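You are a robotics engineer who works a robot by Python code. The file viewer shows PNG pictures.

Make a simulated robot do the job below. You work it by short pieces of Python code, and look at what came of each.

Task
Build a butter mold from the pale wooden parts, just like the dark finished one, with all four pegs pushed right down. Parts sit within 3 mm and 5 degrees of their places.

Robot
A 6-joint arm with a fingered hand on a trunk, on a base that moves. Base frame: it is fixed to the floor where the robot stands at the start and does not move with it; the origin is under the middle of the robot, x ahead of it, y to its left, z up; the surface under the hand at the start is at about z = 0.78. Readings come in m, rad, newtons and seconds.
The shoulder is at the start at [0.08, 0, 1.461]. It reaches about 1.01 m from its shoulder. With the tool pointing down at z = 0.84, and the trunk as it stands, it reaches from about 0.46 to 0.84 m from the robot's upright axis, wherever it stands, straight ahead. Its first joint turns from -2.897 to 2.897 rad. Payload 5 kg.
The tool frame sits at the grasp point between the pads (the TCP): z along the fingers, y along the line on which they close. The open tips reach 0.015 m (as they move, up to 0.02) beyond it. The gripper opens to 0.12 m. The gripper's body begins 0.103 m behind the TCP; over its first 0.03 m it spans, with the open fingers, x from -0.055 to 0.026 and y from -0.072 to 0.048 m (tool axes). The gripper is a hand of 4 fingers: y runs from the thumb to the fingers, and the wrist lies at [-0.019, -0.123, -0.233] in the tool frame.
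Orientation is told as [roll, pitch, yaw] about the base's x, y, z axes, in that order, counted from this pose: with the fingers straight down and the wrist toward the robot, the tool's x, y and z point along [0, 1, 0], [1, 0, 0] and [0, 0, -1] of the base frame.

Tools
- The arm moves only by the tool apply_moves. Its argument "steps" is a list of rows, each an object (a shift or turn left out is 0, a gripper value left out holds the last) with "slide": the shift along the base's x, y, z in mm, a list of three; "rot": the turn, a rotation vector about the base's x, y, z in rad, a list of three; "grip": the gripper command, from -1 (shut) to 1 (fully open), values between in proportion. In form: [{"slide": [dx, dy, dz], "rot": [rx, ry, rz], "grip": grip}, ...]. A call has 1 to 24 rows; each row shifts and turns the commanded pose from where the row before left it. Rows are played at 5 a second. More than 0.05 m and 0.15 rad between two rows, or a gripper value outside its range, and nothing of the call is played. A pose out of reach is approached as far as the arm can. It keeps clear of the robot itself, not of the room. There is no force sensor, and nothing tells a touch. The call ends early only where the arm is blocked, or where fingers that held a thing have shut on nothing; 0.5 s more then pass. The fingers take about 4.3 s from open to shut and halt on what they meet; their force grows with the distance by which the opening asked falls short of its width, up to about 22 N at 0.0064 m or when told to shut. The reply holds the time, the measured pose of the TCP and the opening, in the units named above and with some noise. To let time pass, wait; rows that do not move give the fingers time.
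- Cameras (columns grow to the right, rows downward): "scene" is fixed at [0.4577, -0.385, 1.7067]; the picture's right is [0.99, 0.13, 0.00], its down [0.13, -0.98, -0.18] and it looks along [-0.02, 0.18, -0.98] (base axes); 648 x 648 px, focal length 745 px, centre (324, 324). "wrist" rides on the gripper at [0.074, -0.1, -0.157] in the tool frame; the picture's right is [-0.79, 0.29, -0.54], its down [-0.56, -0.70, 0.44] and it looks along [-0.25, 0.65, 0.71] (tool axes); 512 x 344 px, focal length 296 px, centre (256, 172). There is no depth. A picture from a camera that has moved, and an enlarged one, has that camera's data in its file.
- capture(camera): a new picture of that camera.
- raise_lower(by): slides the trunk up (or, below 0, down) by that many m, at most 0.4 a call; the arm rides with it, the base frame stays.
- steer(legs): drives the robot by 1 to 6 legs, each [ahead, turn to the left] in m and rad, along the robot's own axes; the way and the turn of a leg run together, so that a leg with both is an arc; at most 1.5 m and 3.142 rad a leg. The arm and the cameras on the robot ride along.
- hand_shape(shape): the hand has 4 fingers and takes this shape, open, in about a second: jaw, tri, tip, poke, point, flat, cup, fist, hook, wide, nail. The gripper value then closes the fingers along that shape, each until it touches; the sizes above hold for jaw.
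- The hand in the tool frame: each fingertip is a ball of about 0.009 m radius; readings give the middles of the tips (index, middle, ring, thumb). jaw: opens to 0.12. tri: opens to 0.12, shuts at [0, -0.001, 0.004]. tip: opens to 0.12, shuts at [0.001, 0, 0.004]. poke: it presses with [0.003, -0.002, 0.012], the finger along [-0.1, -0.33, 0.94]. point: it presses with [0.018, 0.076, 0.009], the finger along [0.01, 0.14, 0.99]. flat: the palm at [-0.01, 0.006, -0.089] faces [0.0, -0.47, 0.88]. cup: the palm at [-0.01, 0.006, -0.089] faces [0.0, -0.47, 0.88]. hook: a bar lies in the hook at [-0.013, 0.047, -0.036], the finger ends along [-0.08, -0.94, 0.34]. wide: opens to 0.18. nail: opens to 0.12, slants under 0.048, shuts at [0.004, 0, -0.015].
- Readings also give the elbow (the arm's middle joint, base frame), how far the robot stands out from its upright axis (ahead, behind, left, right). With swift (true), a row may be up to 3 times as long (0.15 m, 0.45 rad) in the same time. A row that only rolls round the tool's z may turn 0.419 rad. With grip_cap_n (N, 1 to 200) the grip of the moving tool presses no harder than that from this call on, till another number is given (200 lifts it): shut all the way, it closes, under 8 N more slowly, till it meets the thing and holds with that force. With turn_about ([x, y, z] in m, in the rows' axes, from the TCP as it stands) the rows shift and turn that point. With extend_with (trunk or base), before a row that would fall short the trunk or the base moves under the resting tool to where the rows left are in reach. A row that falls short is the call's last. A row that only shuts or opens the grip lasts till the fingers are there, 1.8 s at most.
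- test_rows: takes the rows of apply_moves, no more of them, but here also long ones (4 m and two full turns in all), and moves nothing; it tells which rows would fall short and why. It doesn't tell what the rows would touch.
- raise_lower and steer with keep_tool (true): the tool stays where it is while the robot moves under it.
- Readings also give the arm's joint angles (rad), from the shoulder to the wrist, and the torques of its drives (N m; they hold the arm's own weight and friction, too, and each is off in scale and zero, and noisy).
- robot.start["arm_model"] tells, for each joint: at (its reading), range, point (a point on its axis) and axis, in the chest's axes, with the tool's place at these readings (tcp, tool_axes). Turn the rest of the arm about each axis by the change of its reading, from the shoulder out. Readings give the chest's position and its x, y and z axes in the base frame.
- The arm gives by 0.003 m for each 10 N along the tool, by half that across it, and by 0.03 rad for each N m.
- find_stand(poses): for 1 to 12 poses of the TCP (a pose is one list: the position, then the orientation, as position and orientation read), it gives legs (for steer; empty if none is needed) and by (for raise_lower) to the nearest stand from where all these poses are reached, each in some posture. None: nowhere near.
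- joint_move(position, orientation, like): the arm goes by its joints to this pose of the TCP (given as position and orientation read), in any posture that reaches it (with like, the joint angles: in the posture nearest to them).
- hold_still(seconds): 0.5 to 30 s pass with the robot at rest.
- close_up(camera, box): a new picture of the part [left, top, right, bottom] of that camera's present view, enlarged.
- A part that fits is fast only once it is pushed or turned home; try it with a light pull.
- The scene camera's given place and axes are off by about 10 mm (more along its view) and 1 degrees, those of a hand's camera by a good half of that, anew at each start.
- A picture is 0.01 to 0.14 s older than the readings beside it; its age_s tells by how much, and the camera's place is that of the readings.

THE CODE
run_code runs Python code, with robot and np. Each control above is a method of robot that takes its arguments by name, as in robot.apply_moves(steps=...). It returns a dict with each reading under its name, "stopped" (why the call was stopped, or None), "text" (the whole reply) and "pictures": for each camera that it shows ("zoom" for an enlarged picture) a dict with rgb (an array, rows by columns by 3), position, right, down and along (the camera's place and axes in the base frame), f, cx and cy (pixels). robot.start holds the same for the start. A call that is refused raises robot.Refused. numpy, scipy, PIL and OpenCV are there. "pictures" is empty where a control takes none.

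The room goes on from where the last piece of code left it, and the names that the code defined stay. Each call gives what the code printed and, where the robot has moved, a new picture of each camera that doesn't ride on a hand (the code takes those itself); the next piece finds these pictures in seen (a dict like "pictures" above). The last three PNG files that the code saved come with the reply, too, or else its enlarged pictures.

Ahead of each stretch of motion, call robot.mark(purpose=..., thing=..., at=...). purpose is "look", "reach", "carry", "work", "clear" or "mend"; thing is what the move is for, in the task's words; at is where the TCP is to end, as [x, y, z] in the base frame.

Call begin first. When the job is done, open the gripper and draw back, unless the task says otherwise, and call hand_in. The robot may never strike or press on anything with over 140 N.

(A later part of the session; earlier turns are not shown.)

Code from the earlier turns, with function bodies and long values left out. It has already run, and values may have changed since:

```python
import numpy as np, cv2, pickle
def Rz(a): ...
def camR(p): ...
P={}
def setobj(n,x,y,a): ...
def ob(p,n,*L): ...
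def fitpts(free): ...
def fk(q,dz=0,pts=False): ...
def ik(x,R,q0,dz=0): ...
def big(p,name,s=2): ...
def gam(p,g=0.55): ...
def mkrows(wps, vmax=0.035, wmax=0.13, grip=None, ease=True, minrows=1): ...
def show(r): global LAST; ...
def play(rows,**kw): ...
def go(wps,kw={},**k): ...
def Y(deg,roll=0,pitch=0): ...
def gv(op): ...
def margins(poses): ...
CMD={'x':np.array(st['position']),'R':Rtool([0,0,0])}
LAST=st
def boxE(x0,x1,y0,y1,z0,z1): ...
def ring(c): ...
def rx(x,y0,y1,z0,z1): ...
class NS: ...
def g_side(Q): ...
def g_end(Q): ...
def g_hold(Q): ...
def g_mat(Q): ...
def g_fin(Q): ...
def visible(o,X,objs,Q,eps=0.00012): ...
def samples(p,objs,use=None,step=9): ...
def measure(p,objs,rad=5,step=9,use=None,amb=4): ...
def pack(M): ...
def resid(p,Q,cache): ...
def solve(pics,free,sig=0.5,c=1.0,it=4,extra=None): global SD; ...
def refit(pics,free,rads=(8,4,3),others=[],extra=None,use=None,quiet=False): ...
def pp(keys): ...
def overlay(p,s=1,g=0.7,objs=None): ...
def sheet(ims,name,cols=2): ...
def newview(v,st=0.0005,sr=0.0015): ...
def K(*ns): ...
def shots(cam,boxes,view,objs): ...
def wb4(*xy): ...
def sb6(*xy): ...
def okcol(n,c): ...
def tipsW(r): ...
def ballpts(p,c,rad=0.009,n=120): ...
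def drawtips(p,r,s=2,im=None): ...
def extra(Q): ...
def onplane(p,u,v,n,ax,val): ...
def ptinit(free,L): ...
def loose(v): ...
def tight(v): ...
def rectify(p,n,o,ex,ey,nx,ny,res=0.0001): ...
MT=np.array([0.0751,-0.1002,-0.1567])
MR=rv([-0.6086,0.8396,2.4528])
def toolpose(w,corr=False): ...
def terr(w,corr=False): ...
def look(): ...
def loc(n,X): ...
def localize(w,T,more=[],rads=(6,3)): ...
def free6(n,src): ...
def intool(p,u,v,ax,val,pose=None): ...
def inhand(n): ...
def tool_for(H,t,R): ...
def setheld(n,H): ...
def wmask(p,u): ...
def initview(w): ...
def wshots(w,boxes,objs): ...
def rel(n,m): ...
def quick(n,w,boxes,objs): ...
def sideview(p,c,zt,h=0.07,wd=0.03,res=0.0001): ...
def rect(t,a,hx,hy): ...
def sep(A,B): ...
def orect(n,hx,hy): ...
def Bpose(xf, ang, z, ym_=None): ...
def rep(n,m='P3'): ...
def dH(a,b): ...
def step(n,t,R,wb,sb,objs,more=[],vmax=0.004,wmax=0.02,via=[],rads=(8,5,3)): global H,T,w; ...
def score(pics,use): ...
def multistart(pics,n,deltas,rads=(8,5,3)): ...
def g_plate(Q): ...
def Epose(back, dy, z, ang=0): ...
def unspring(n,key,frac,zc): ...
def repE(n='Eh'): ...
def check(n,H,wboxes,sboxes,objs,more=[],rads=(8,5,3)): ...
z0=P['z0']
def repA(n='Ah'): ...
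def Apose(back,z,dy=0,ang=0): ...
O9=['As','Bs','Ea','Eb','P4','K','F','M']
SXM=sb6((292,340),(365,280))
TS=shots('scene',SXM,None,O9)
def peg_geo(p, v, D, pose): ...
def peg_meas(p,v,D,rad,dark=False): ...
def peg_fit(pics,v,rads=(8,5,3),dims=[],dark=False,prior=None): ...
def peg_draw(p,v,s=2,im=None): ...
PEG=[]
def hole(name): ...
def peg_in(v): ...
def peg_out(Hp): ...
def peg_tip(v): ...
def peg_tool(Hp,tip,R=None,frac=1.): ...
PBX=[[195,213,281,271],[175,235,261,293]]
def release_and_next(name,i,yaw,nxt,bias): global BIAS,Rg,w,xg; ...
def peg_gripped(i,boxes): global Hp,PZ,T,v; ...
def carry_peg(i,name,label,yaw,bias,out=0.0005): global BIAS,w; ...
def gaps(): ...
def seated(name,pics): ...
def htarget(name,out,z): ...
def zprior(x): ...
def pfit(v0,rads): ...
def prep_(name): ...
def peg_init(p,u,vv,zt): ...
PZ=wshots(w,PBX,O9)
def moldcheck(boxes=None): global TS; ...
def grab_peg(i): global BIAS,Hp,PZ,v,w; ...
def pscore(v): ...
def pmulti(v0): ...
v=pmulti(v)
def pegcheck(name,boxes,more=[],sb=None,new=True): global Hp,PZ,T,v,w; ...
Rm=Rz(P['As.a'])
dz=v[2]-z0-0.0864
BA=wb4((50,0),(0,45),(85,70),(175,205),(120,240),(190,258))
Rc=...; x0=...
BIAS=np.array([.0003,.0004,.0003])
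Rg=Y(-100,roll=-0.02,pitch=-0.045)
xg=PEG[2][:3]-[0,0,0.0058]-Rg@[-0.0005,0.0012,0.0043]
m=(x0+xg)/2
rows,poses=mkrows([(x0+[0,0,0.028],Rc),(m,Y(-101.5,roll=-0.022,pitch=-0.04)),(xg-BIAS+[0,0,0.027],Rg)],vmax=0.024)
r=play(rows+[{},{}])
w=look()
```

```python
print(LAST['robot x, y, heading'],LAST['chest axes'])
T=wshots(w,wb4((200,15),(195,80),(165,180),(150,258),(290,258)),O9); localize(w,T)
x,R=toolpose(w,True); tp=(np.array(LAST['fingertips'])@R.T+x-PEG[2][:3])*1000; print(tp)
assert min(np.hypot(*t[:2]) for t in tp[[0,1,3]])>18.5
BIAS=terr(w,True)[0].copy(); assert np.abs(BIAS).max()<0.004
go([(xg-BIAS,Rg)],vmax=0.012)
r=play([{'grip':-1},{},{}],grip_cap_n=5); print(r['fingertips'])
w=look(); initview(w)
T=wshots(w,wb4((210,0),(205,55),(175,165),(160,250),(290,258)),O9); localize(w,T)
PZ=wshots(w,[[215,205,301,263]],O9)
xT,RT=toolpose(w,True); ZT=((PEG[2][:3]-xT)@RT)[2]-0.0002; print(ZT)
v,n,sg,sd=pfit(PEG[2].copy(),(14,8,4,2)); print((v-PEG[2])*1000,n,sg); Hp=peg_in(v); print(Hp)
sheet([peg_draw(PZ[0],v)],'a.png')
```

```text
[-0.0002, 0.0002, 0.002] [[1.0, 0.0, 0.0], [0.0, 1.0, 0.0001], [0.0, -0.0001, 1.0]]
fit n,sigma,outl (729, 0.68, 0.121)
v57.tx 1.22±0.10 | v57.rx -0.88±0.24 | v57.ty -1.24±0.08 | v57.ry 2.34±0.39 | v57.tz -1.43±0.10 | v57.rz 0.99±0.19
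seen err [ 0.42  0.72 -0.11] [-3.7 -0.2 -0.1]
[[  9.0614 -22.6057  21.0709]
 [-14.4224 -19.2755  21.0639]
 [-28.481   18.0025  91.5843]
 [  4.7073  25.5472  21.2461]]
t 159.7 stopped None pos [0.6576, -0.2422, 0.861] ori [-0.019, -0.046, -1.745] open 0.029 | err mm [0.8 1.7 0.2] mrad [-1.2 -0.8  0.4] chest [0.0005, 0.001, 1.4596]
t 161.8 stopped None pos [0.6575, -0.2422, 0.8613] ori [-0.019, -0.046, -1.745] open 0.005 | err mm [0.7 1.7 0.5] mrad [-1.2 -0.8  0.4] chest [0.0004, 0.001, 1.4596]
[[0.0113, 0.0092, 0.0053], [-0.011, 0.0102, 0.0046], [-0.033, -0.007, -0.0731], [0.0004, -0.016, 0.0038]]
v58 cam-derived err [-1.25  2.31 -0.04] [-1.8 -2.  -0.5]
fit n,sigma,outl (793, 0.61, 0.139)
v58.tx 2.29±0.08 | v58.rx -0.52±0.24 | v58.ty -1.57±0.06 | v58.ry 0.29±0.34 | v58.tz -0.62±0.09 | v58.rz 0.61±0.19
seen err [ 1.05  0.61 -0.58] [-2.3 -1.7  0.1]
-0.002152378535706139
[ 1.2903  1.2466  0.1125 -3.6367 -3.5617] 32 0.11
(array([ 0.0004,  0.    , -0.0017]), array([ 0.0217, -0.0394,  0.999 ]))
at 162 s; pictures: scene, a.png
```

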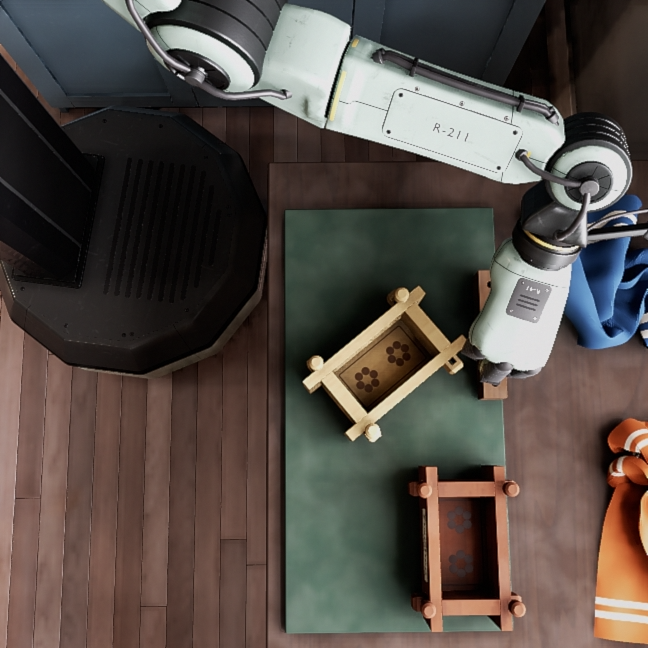

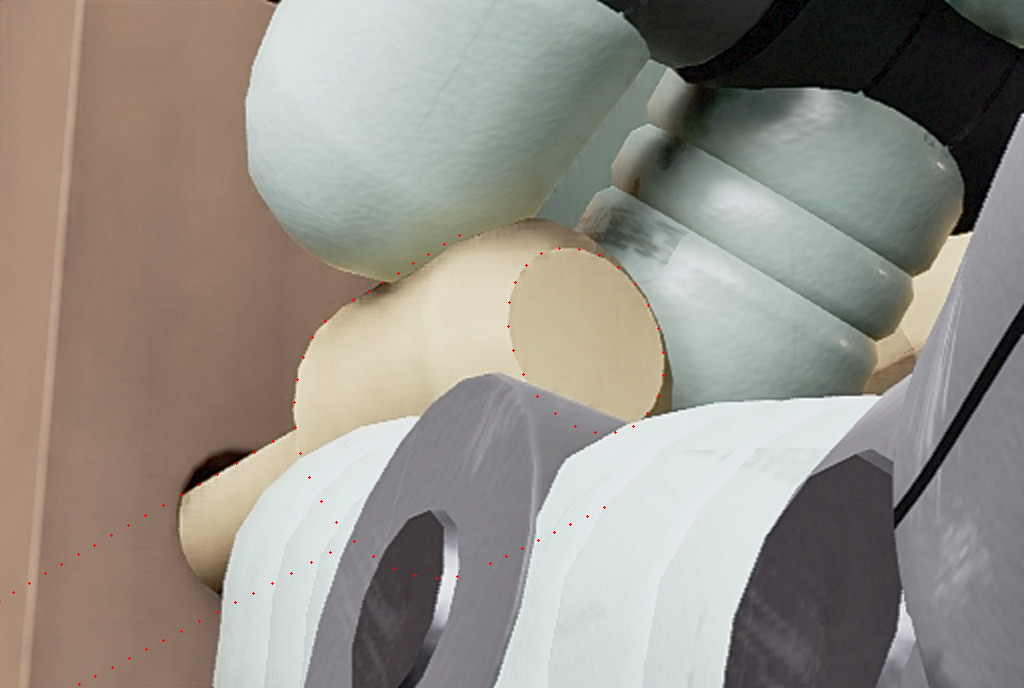

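```python
h=htarget('B+',.0003,0); robot.mark(purpose='carry',thing='fourth peg',at=[float(a) for a in h+[0,0,0.084]])
x0=CMD['x'].copy(); sh=np.array([-.0009,-.0009,0]); dv=(h-peg_tip(v))*[1,1,0]
BIAS=np.array([.0005,.0005,-.0002])
rows,poses=mkrows([(x0+sh+[0,0,.005],CMD['R']),(x0+sh+[0,0,.046],CMD['R']),peg_tool(Hp,h-dv*.65+[0.004,-0.008,.077]),peg_tool(Hp,h+[0,0,.075],Rz(-.05)@CMD['R'])],vmax=0.010); print(len(rows),min(margins(poses)))
r=play(rows+[{},{}])
w=look(); initview(w); sheet([peg_draw(w,peg_out(Hp),2,overlay(w,2,objs=O9))],'a.png')
```

```text
14 0.23
t 165.2 stopped None pos [0.6057, -0.2665, 0.9351] ori [-0.022, -0.037, -1.79] open 0.0053 | err mm [ 0.3  0.6 -0.5] mrad [ 2.4 -0.3  5.2] chest [0.0006, 0.001, 1.4596]
v59 cam-derived err [-0.8   2.17 -0.77] [3.1 0.7 7.6]
at 165 s; pictures: scene, a.png
```

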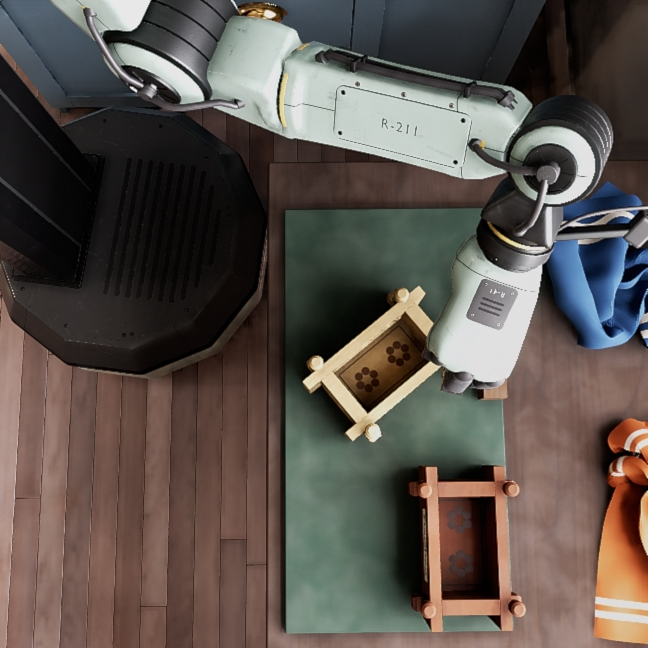

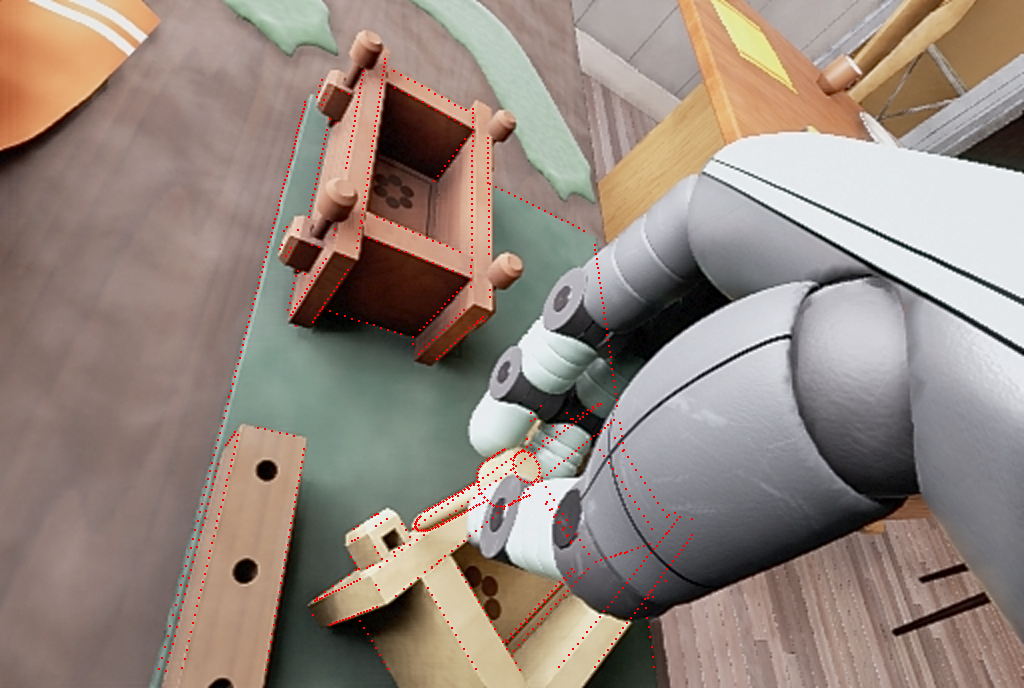

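```python
BA=wb4((145,25),(135,100),(80,205),(150,235),(190,258))
pegcheck('B+',BA,new=False)
assert np.linalg.norm((peg_tip(v)-hole('B+'))[:2])<0.005
im=peg_draw(PZ[0],v)
rows,_=mkrows([peg_tool(Hp,htarget('B+',.0006,.067)),peg_tool(Hp,htarget('B+',.0001,.0522))],vmax=0.005,wmax=0.02); r=play(rows+[{}])
BA=wb4((150,0),(140,75),(85,185),(160,220),(200,258))
pegcheck('B+',BA)
sheet([im,peg_draw(PZ[1],v)],'a.png',1)
```

```text
fit n,sigma,outl (1043, 0.56, 0.058)
v59.tx 1.38±0.10 | v59.rx 0.14±0.25 | v59.ty -2.26±0.06 | v59.ry -0.55±0.39 | v59.tz 0.27±0.08 | v59.rz -1.01±0.15
seen err [ 0.58  0.04 -0.57] [3.2 0.1 6.6]
[np.float64(89.3), np.float64(89.3), np.float64(89.3), np.float64(89.2), np.float64(51.6)]
tip rel hole (mold axes) [ 0.9   1.46 75.13] top [  0.01  -0.51 147.29] | in tool top [-0.26 -0.11 -2.15] tip [ 3.14 -3.97 69.87]
t 167.0 stopped None pos [0.6067, -0.2659, 0.9136] ori [-0.048, -0.057, -1.794] open 0.0053 | err mm [1.  0.9 0.9] mrad [ 0.2  1.7 -0. ] chest [0.0005, 0.0011, 1.4596]
v60 cam-derived err [-0.28  0.81 -0.29] [ 1.4  2.7 -0.5]
fit n,sigma,outl (868, 0.7, 0.067)
v60.tx 1.10±0.09 | v60.rx 0.04±0.24 | v60.ty -0.75±0.05 | v60.ry 1.61±0.38 | v60.tz 0.24±0.08 | v60.rz -0.09±0.15
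seen err [0.57 0.07 0.12] [ 1.4  4.3 -0.5]
[np.float64(83.8), np.float64(83.7), np.float64(83.7), np.float64(46.0), np.float64(43.2)]
tip rel hole (mold axes) [-0.01 -0.26 52.89] top [  0.08   0.07 125.09] | in tool top [-0.25 -0.14 -2.15] tip [ 3.16 -3.97 69.87]
at 167 s; pictures: scene, a.png
```

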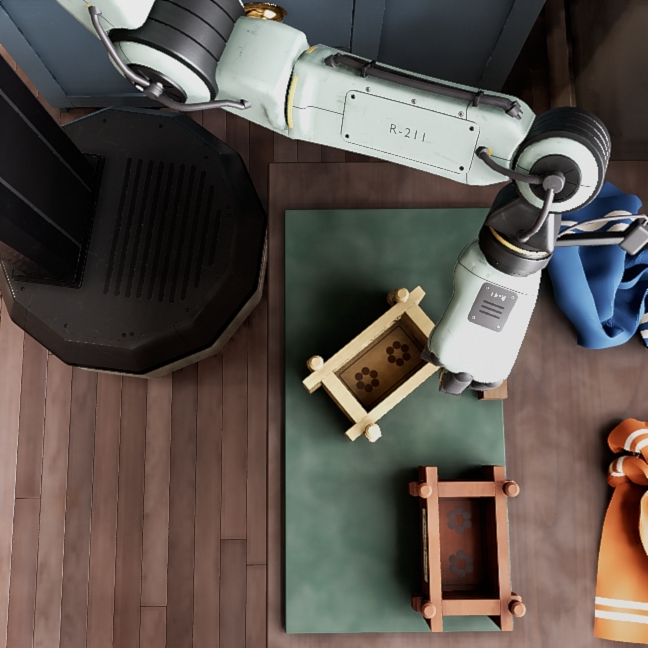

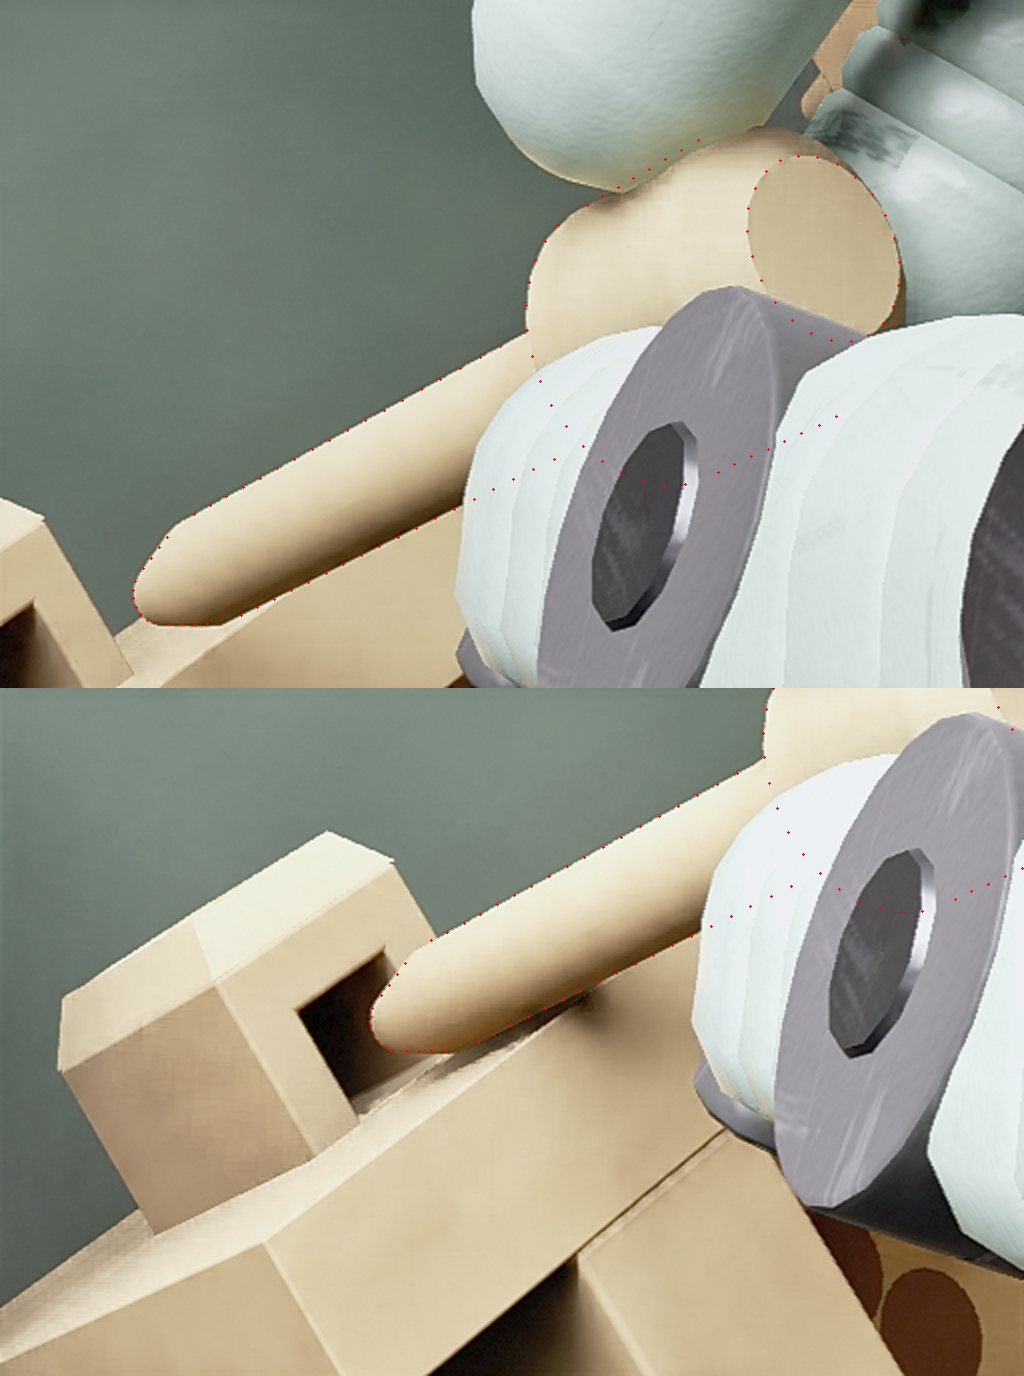

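```python
x0=CMD['x'].copy(); robot.mark(purpose='work',thing='fourth peg',at=[float(a) for a in x0+[0,0,-0.0385]])
rows,_=mkrows([(x0+Rm@[0.0001,0.0001,-0.007],CMD['R'])],vmax=0.003); r=play(rows)
pegcheck('B+',BA)
ok=np.linalg.norm((peg_tip(v)-hole('B+'))[:2])<0.0016 and pscore(v)>45
if ok:
    x0=CMD['x'].copy(); dz=v[2]-z0-0.0868
    rows,_=mkrows([(x0+[0,0,-dz],CMD['R'])],vmax=0.005); r=play(rows+[{}])
    BA=wb4((160,0),(150,40),(90,160),(165,205),(215,258))
    pegcheck('B+',BA)
sheet([peg_draw(PZ[0],v)],'a.png',1)
```

```text
t 168.0 stopped None pos [0.607, -0.2672, 0.9054] ori [-0.048, -0.057, -1.794] open 0.0053 | err mm [ 1.1 -0.4 -0.3] mrad [ 0.2  1.7 -0. ] chest [0.0005, 0.001, 1.4596]
v61 cam-derived err [ 0.54  2.24 -0.24] [ 1.8  4.4 -0.3]
fit n,sigma,outl (894, 0.76, 0.057)
v61.tx 0.27±0.09 | v61.rx -0.23±0.23 | v61.ty -2.39±0.05 | v61.ry -0.35±0.38 | v61.tz 0.21±0.08 | v61.rz 0.53±0.16
seen err [ 0.91 -0.24 -0.04] [1.5 4.1 0.3]
[np.float64(77.5), np.float64(77.7), np.float64(77.7), np.float64(77.8), np.float64(77.6)]
tip rel hole (mold axes) [ 0.55  0.28 45.73] top [  0.64   0.12 117.93] | in tool top [-0.28 -0.08 -2.15] tip [ 3.36 -4.32 69.83]
t 169.9 stopped None pos [0.6064, -0.2665, 0.8766] ori [-0.047, -0.055, -1.794] open 0.0053 | err mm [0.5 0.3 2. ] mrad [1.9 0.3 0. ] chest [-0.0016, -0.0002, 1.4616]
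v62 cam-derived err [-0.34  0.24  2.24] [-0.1  0.5 -1. ]
fit n,sigma,outl (844, 0.95, 0.146)
v62.tx 1.22±0.10 | v62.rx 0.87±0.23 | v62.ty -0.27±0.04 | v62.ry 1.49±0.41 | v62.tz -0.12±0.07 | v62.rz 1.88±0.19
seen err [ 0.83 -0.1   2.2 ] [0.8 1.9 0.9]
[np.float64(41.7), np.float64(41.7), np.float64(41.7), np.float64(41.7), np.float64(41.5)]
tip rel hole (mold axes) [ 0.4   0.39 16.85] top [ 0.48  0.06 89.05] | in tool top [-0.33  0.   -2.15] tip [ 3.25 -4.39 69.82]
at 170 s; pictures: scene, a.png
```

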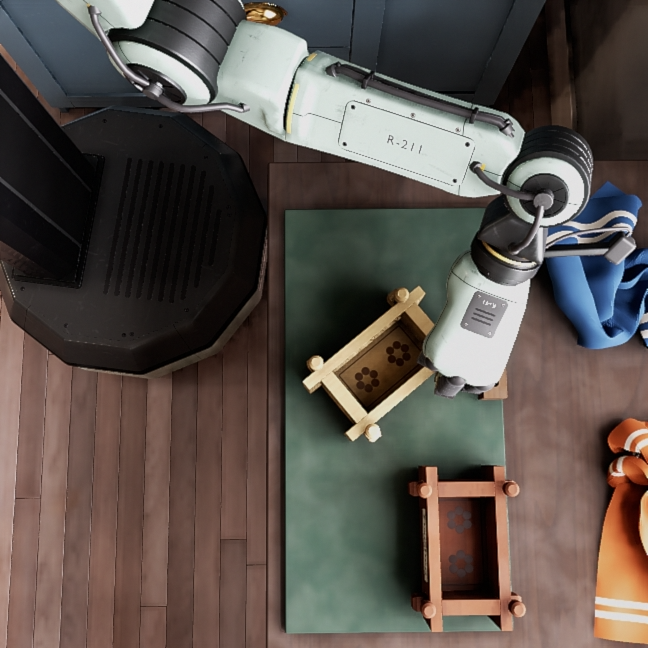

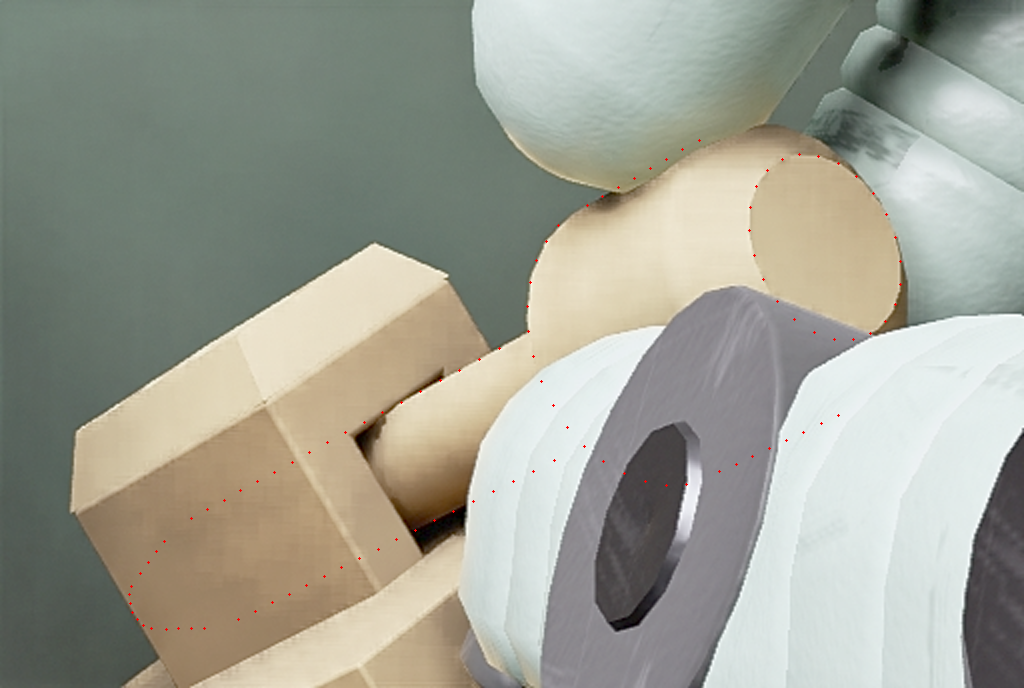

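```python
import inspect
robot.mark(purpose='clear',thing='fourth peg',at=[float(CMD['x'][0]),float(CMD['x'][1]),float(CMD['x'][2]+0.034)])
r=play([{'slide':[0,0,2.0],'grip':gv(0.016)},{'grip':gv(0.028)}])
print(CMD['x'],LAST['position'] if isinstance(LAST,dict) and 'position' in LAST else None)
w=look(); initview(w); T=wshots(w,BA,O9); localize(w,T); PZ=wshots(w,PBX,O9); u=seated('B+',PZ)
from PIL import Image
Image.fromarray(np.asarray(w['rgb']).astype('uint8')).resize((1024,688)).save('a.png')
sheet([overlay(p) for p in PZ],'b.png')
```

```text
t 171.6 stopped None pos [0.6061, -0.2655, 0.8763] ori [-0.052, -0.058, -1.793] open 0.0297 | err mm [ 0.2  1.3 -0.3] mrad [0.1 5.9 0.7] chest [0.0003, 0.0002, 1.4614]
[ 0.6059 -0.2668  0.8766] [0.6061, -0.2655, 0.8763]
v63 cam-derived err [-0.48  0.78 -0.48] [ 1.6  3.6 -1.8]
fit n,sigma,outl (716, 0.76, 0.116)
v63.tx 0.68±0.10 | v63.rx -0.82±0.22 | v63.ty -0.77±0.05 | v63.ry 1.43±0.42 | v63.tz -0.01±0.07 | v63.rz 1.68±0.19
seen err [ 0.14 -0.29 -0.27] [ 0.8  5.1 -0.1]
B+ top [ 1.01 -0.62 86.88] lean deg 0.24 100 0.4 [0.11 0.09 0.17 0.9  0.8 ]
at 172 s; pictures: scene, a.png, b.png
```

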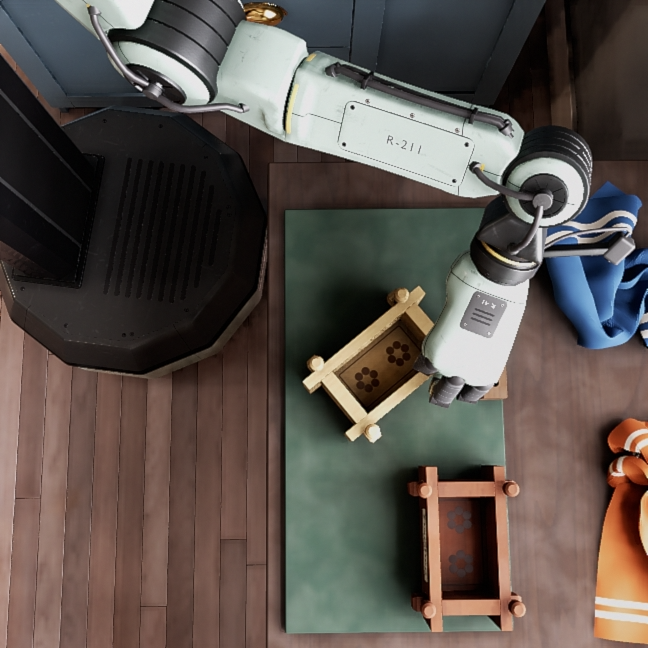

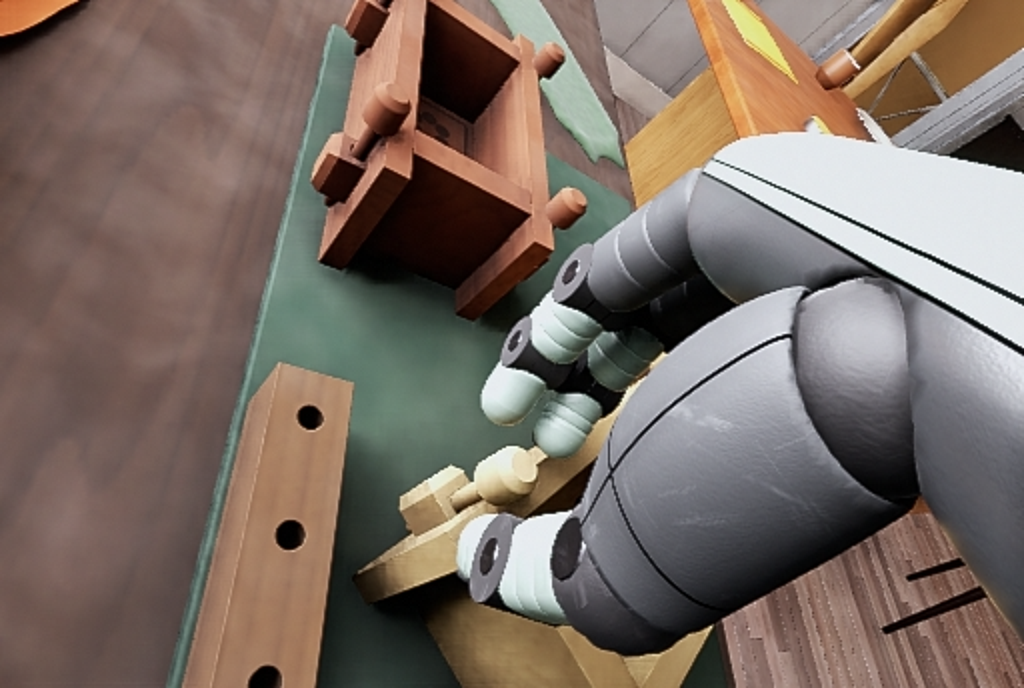

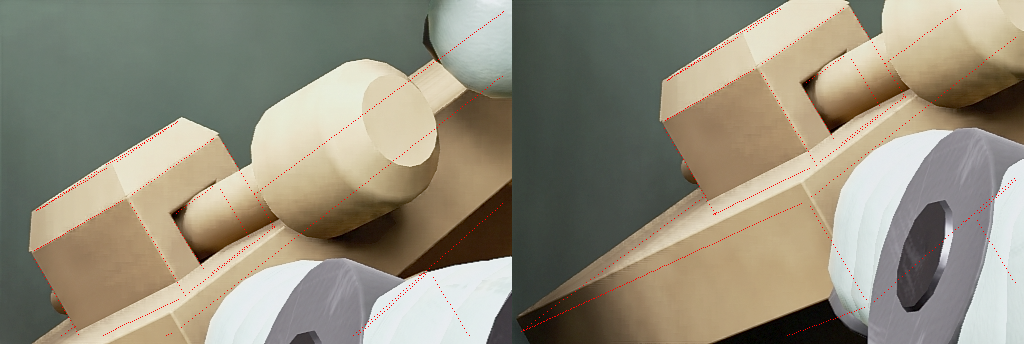

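```python
w=look(); initview(w); T=wshots(w,BA,O9); localize(w,T); PZ=wshots(w,PBX,O9); u=seated('B+',PZ)
sheet([overlay(p) for p in T],'a.png')
Psave=dict(P)
moldcheck()
for n in ('A+','A-','B-'):
    try: seated(n,TS)
    except Exception as e: print(n,e)
```

```text
v64 cam-derived err [-0.48  0.78 -0.48] [ 1.6  3.6 -1.8]
fit n,sigma,outl (718, 0.77, 0.114)
v64.tx 0.67±0.10 | v64.rx -0.81±0.22 | v64.ty -0.76±0.05 | v64.ry 1.39±0.42 | v64.tz 0.00±0.07 | v64.rz 1.70±0.19
seen err [ 0.14 -0.27 -0.26] [ 0.8  5.  -0.1]
B+ top [ 0.99 -0.64 86.86] lean deg 0.24 97 0.32 [0.11 0.09 0.17 0.86 0.77]
fit n,sigma,outl (676, 0.43, 0.055)
Ea tenon vs mortise (out,lat,up): chamfer base [-24.94   0.45   0.  ] shoulder [0.3  0.41 0.  ]
Eb tenon vs mortise (out,lat,up): chamfer base [-25.     0.36   0.  ] shoulder [0.23 0.48 0.  ]
As /B (array([77.37,  1.15,  0.  ]), array([ 0. ,  0. , 11.6]))
Ea /B (array([38.34, 63.83,  0.  ]), array([ 0. ,  0. , 10.1]))
Eb /B (array([ 39.88, -63.39,   0.  ]), array([ 0. ,  0. , 16.1]))
P4 /B (array([39.15,  0.05,  0.  ]), array([ 0. ,  0. , 11.8]))
gap {'A+': 4.25, 'A-': 4.19, 'B+': 2.6, 'B-': 4.14}
A+ top [-0.07  0.6  82.  ] lean deg 1.74 42 0.22 [0.17 0.43 1.98 3.24 5.36]
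A- top [-1.34 -0.15 82.71] lean deg 1.93 49 0.31 [0.04 0.21 1.91 4.6  5.24]
B- top [ 1.55 -0.6  90.6 ] lean deg 1.61 64 0.25 [0.21 0.11 3.21 3.57 2.2 ]
at 172 s; pictures: a.png, b.png
```

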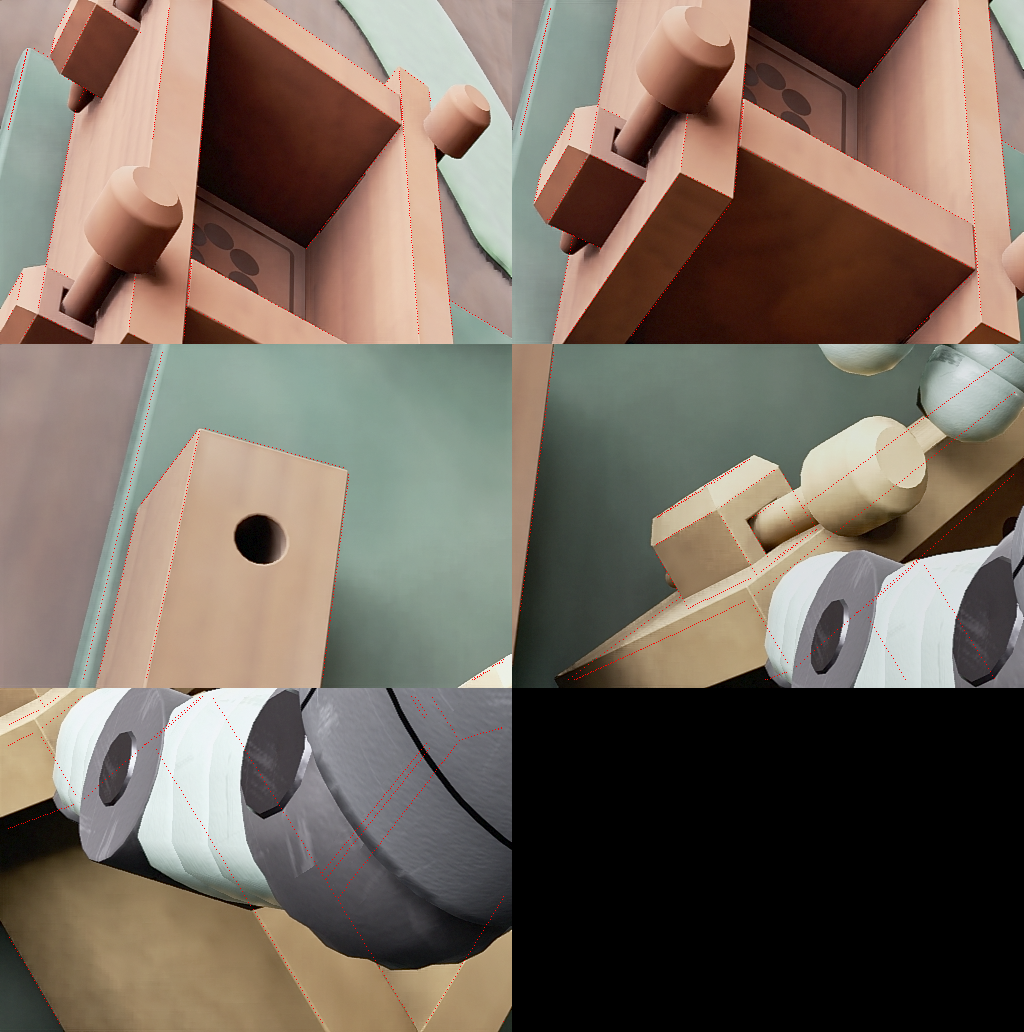

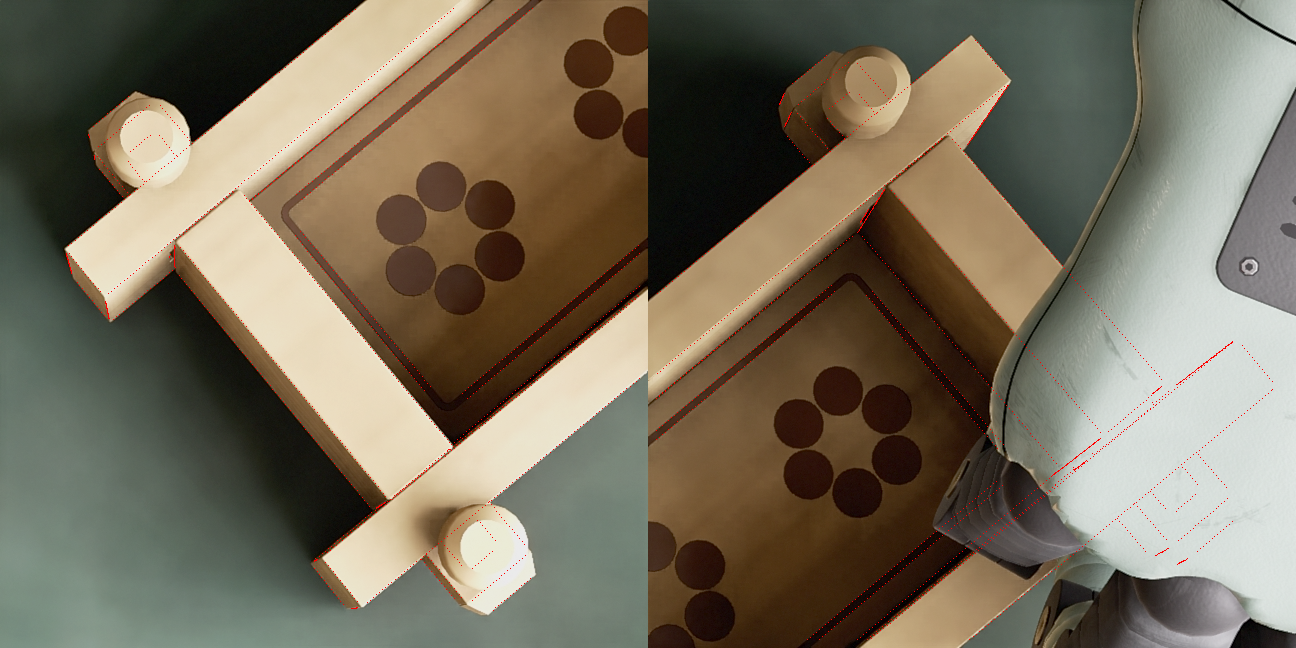

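```python
def projw(x,R,pts):
    Rc=R@MR; oc=x+BIAS+R@MT
    q=(np.asarray(pts)-oc)@Rc
    return np.c_[256+296*q[:,0]/q[:,2],172+296*q[:,1]/q[:,2],q[:,2]]
tops=[hole(n)+[0,0,.086] for n in ('A+','A-','B+','B-')]
print(np.round(tops,4))
print(np.round(projw(CMD['x'],CMD['R'],tops),2))
for x,yaw in (((0.53,-0.10,0.94),-100),((0.52,-0.12,0.94),-100),((0.50,-0.12,0.94),-95),((0.50,-0.10,0.95),-95),((0.54,-0.10,0.94),-110),((0.47,-0.12,0.95),-85)):
    x=np.array(x); R=Y(yaw)
    print(x,yaw,np.round(projw(x,R,tops),2).tolist())
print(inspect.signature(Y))
```

```text
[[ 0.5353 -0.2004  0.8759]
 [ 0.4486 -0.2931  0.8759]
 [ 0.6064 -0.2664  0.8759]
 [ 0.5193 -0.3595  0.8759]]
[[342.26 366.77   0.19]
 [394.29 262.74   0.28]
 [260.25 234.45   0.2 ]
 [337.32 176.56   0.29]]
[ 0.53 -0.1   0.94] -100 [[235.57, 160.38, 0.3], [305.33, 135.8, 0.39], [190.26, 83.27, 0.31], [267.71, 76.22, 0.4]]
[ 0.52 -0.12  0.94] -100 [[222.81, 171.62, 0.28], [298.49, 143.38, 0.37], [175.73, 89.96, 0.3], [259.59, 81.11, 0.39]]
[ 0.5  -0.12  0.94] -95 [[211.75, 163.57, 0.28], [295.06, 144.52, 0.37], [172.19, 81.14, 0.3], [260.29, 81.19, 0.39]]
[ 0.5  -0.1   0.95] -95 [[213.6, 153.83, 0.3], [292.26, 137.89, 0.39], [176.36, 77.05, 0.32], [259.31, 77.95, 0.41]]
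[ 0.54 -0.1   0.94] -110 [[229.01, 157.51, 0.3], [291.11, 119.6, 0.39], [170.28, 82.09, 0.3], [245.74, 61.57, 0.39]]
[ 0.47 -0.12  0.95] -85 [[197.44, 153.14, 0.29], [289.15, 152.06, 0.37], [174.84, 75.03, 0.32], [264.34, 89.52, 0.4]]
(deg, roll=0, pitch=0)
at 172 s; pictures: none, as the robot has not moved
```

```python
for x,yaw in (((0.46,-0.11,0.94),-100),((0.47,-0.11,0.94),-103),((0.46,-0.13,0.93),-103),((0.45,-0.13,0.93),-100)):
    x=np.array(x); R=Y(yaw)
    print(x,yaw,np.round(projw(x,R,tops),2).tolist())
    wps=[(CMD['x']+[0,0,0.034],CMD['R']),(np.array([0.59,-0.245,0.93]),CMD['R']),(x,R)]
    rows,poses=mkrows(wps)
    print(len(rows)); print(margins(poses))
    print(robot.test_rows(steps=rows)['text'][:300])
print(rows)
```

```text
[ 0.46 -0.11  0.94] -100 [[167.94, 134.58, 0.27], [260.35, 114.14, 0.36], [120.93, 50.2, 0.28], [221.27, 50.35, 0.37]]
9
[0.32, 0.24, 0.17, 0.12, 0.07, 0.03, -0.01, -0.04, -0.05]
would fall short: row 8 (row 8: joint 5 at its end (1 is at the shoulder); short by 0.023 m and 0.017 rad; the last pose is in reach with the trunk moved by 0.05 m; with extend_with the robot looks for a place from which the rows are in reach)
fingertips at the last pose, as now bent (base frame): [
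[ 0.47 -0.11  0.94] -103 [[172.16, 140.12, 0.27], [260.7, 113.79, 0.36], [119.75, 55.61, 0.28], [218.66, 50.21, 0.37]]
9
[0.32, 0.25, 0.18, 0.12, 0.07, 0.02, -0.02, -0.06, -0.07]
would fall short: row 7, 8, 9 (row 7: joint 5 at its end (1 is at the shoulder); short by 0.006 m and 0.0 rad; the last pose is in reach with the trunk moved by 0.05 m; with extend_with the robot looks for a place from which the rows are in reach)
fingertips at the last pose, as now bent (base frame
[ 0.46 -0.13  0.93] -103 [[158.47, 146.62, 0.25], [256.61, 116.8, 0.33], [101.98, 54.38, 0.26], [211.93, 48.94, 0.35]]
8
[0.32, 0.23, 0.16, 0.11, 0.07, 0.03, -0.01, -0.03]
would fall short: row 8 (row 8: joint 5 at its end (1 is at the shoulder); short by 0.017 m and 0.017 rad; the last pose is in reach with the trunk moved by 0.05 m; with extend_with the robot looks for a place from which the rows are in reach)
fingertips at the last pose, as now bent (base frame): [
[ 0.45 -0.13  0.93] -100 [[152.87, 139.53, 0.25], [255.51, 116.41, 0.33], [102.56, 47.52, 0.26], [214.08, 48.36, 0.35]]
9
[0.32, 0.25, 0.18, 0.13, 0.09, 0.06, 0.03, 0.01, 0.0]
every row is in reach
fingertips at the last pose, as now bent (base frame): [[0.458, -0.154, 0.925], [0.436, -0.15, 0.925], [0.419, -0.115, 0.996], [0.455, -0.103, 0.926]]
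[{'slide': [0.0, 0.0, 15.696425577553018], 'rot': [2.1059147236863431e-16, -5.0842487311476504e-17, 3.8303586257182675e-18]}, {'slide': [-3.966347934514669, 5.831159637610773, 28.89475209861514], 'rot': [0.0, 0.0, 0.0]}, {'slide': [-18.05849878857535, 22.88656986636545, 8.816210185469298], 'rot': [0.00018204355300406605, -0.0002321091505082039, 0.0002069943582690332]}, {'slide': [-21.73207542312705, 22.646610543739538, 0.0], 'rot': [0.0030570640997455603, -0.0038842985114633487, 0.003462104381642267]}, {'slide': [-23.086098117825692, 21.265526098839278, 0.0], 'rot': [0.006181115941007921, -0.0077765446097710494, 0.006920641149157937]}, {'slide': [-24.269820663228803, 19.904982222811007, 0.0], 'rot': [0.008591400769945728, -0.010640644244071433, 0.009447146578669173]}, {'slide': [-25.283964827736817, 18.601012365323495, 0.0], 'rot': [0.0104268032240744, -0.012657648153915957, 0.011205637350227607]}, {'slide': [-26.141994029469593, 17.375625303888558, 0.0], 'rot': [0.011804956834725815, -0.014002024654280115, 0.012357095267422898]}, {'slide': [-13.34919547638924, 8.256015956075641, 0.0], 'rot': [0.006303363174221704, -0.007337377397165181, 0.0064603022864900975]}]
at 172 s; pictures: scene
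```

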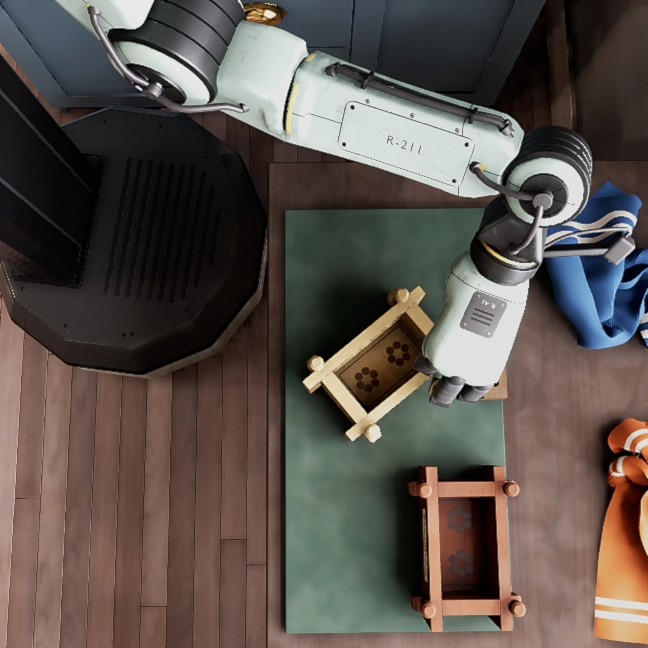

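```python
for x,yaw in (((0.45,-0.14,0.94),-80),((0.44,-0.15,0.94),-75),((0.43,-0.16,0.94),-70),((0.45,-0.14,0.935),-85)):
    x=np.array(x); R=Y(yaw)
    print(x,yaw,np.round(projw(x,R,tops),2).tolist())
    wps=[(CMD['x']+[0,0,0.036],CMD['R']),(np.array([0.592,-0.252,0.932]),CMD['R']),(x,R)]
    rows,poses=mkrows(wps,vmax=0.03)
    print(len(rows)); print(margins(poses))
    print(robot.test_rows(steps=rows)['text'][:300])
print(np.round([r['slide'] for r in rows],1))
```

```text
[ 0.45 -0.14  0.94] -80 [[182.49, 146.42, 0.27], [285.33, 154.97, 0.35], [168.06, 65.88, 0.31], [264.5, 89.55, 0.38]]
10
[0.32, 0.26, 0.2, 0.16, 0.14, 0.13, 0.14, 0.16, 0.18, 0.2]
every row is in reach
fingertips at the last pose, as now bent (base frame): [[0.466, -0.159, 0.935], [0.444, -0.163, 0.935], [0.417, -0.137, 1.006], [0.446, -0.113, 0.936]]
[ 0.44 -0.15  0.94] -75 [[176.9, 143.64, 0.27], [283.89, 161.19, 0.34], [171.04, 65.12, 0.31], [268.09, 95.51, 0.38]]
10
[0.32, 0.26, 0.19, 0.16, 0.14, 0.15, 0.17, 0.2, 0.24, 0.27]
every row is in reach
fingertips at the last pose, as now bent (base frame): [[0.458, -0.168, 0.935], [0.436, -0.174, 0.935], [0.407, -0.15, 1.006], [0.434, -0.124, 0.936]]
[ 0.43 -0.16  0.94] -70 [[171.45, 139.32, 0.27], [281.63, 166.27, 0.34], [174.2, 63.81, 0.31], [271.15, 100.81, 0.38]]
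10
[0.32, 0.26, 0.19, 0.16, 0.15, 0.17, 0.2, 0.25, 0.31, 0.34]
every row is in reach
fingertips at the last pose, as now bent (base frame): [[0.449, -0.176, 0.935], [0.428, -0.184, 0.935], [0.396, -0.163, 1.006], [0.421, -0.135, 0.936]]
[ 0.45  -0.14   0.935] -85 [[175.2, 144.31, 0.26], [279.58, 145.18, 0.34], [152.76, 59.65, 0.29], [253.7, 78.51, 0.37]]
10
[0.32, 0.26, 0.2, 0.16, 0.14, 0.13, 0.13, 0.13, 0.15, 0.16]
every row is in reach
fingertips at the last pose, as now bent (base frame): [[0.464, -0.161, 0.93], [0.442, -0.163, 0.93], [0.417, -0.134, 1.001], [0.448, -0.113, 0.931]]
[[  0.    0.   13.7]
 [ -0.9   1.   27.2]
 [-15.   15.7  14.7]
 [-20.1  18.6   1.1]
 [-20.8  17.9   0.8]
 [-21.3  17.2   0.5]
 [-21.8  16.7   0.3]
 [-22.2  16.2   0.1]
 [-22.5  15.7   0.1]
 [-11.3   7.7   0. ]]
at 172 s; pictures: scene
```

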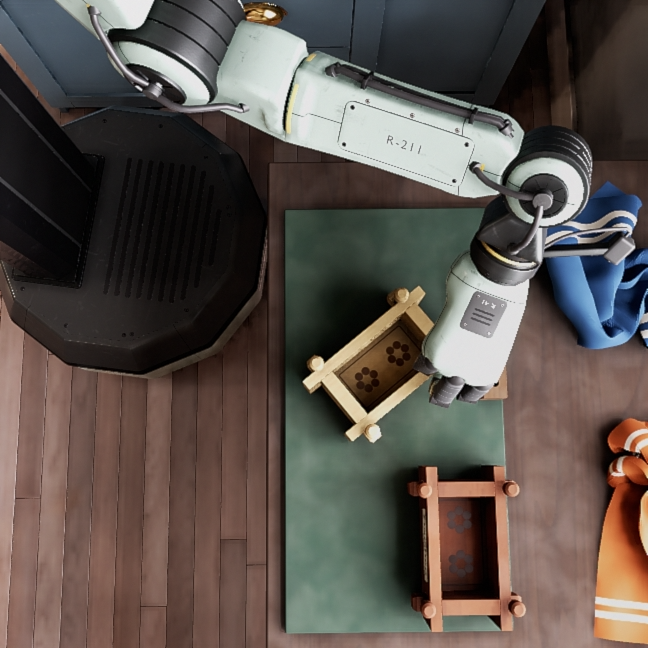

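```python
x=np.array([0.445,-0.125,0.938]); R=Y(-88)
wps=[(CMD['x']+[0,0,0.036],CMD['R']),(np.array([0.592,-0.252,0.932]),CMD['R']),(x,R)]
rows,poses=mkrows(wps,vmax=0.03)
print(margins(poses))
g0=gv(0.028)
for i,rw in enumerate(rows):
    if i>=2: rw['grip']=float(min(1.0,g0+(1-g0)*(i-1)/(len(rows)-2)))
t=robot.test_rows(steps=rows)['text']; print(t[:120])
if t.startswith('every row'):
    robot.mark(purpose='clear',thing='butter mold',at=[float(v) for v in x])
    r=play(rows)
    w=look()
    Image.fromarray(np.asarray(w['rgb']).astype('uint8')).resize((1024,688)).save('a.png')
    print(np.round(projw(CMD['x'],CMD['R'],tops),2))
```

```text
[0.32, 0.26, 0.19, 0.15, 0.12, 0.1, 0.09, 0.09, 0.09, 0.09]
every row is in reach
fingertips at the last pose, as now bent (base frame): [[0.458, -0.146, 0.933], [0.435, -0.147, 0.
t 174.2 stopped None pos [0.4454, -0.1242, 0.938] ori [0.001, -0.003, -1.533] open 0.0698 | err mm [0.4 0.8 0. ] mrad [-3.  -1.1  2.9] chest [0.0004, 0.0001, 1.4614]
v65 cam-derived err [ 0.79  0.15 -0.18] [-2.8  0.5  2.2]
[[172.19 133.27   0.27]
 [273.11 131.82   0.35]
 [145.57  50.87   0.3 ]
 [245.26  67.26   0.38]]
at 175 s; pictures: scene, a.png
```

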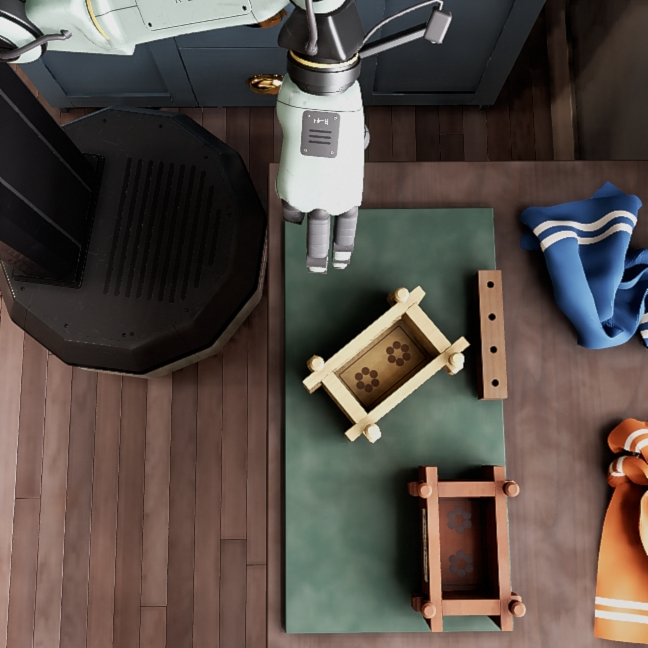

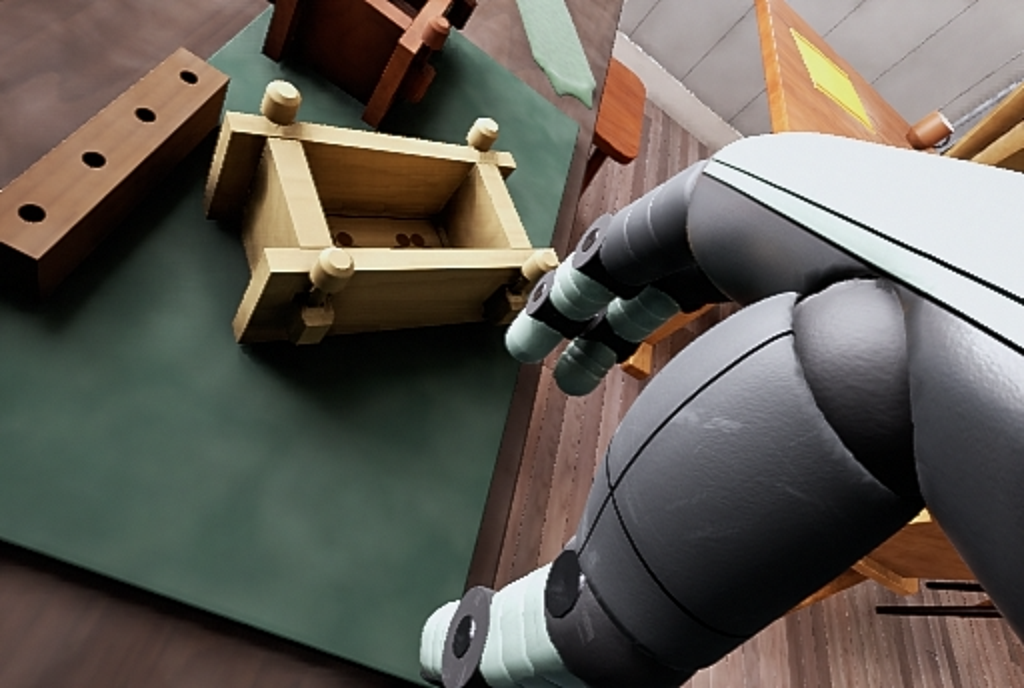

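```python
moldcheck()
w=look(); initview(w)
T=wshots(w,wb4((0,20),(0,70),(100,0),(100,95),(165,45),(165,90)),O9); localize(w,T)
sheet([overlay(p) for p in T],'a.png')
US={}
for n in ('A+','A-','B+','B-'):
    try: US[n]=seated(n,T+TS)
    except Exception as e: print(n,e)
```

```text
fit n,sigma,outl (863, 0.38, 0.065)
Ea tenon vs mortise (out,lat,up): chamfer base [-24.87   0.45   0.  ] shoulder [0.36 0.37 0.  ]
Eb tenon vs mortise (out,lat,up): chamfer base [-24.57   0.5    0.  ] shoulder [0.67 0.42 0.  ]
As /B (array([77.3,  0.5,  0. ]), array([ 0.,  0., 10.]))
Ea /B (array([38.31, 63.34,  0.  ]), array([0. , 0. , 6.8]))
Eb /B (array([ 39.27, -63.7 ,   0.  ]), array([0. , 0. , 7.1]))
P4 /B (array([39.07, -0.53,  0.  ]), array([ 0. ,  0. , 10.9]))
gap {'A+': 3.82, 'A-': 4.12, 'B+': 3.21, 'B-': 4.17}
v66 cam-derived err [ 1.11  0.12 -0.29] [-2.4  0.9  2. ]
fit n,sigma,outl (1258, 0.2, 0.018)
v66.tx -0.54±0.08 | v66.rx 1.65±0.23 | v66.ty 0.43±0.06 | v66.ry -0.64±0.25 | v66.tz 0.80±0.09 | v66.rz -1.69±0.14
seen err [0.5  0.93 0.3 ] [-0.8  0.2  0.3]
A+ top [-0.17 -0.45 86.39] lean deg 0.52 120 0.34 [0.02 0.02 0.04 2.01 2.87]
A- top [-0.8  -0.37 86.32] lean deg 1.15 121 0.31 [0.02 0.03 0.05 1.5  1.81]
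B+ top [ 0.09 -0.72 86.44] lean deg 0.52 88 0.14 [0.02 0.03 0.04 2.66 3.43]
B- top [ 0.87 -0.53 86.18] lean deg 1.34 87 0.12 [0.03 0.02 0.05 3.12 1.82]
at 175 s; pictures: b.png, a.png
```

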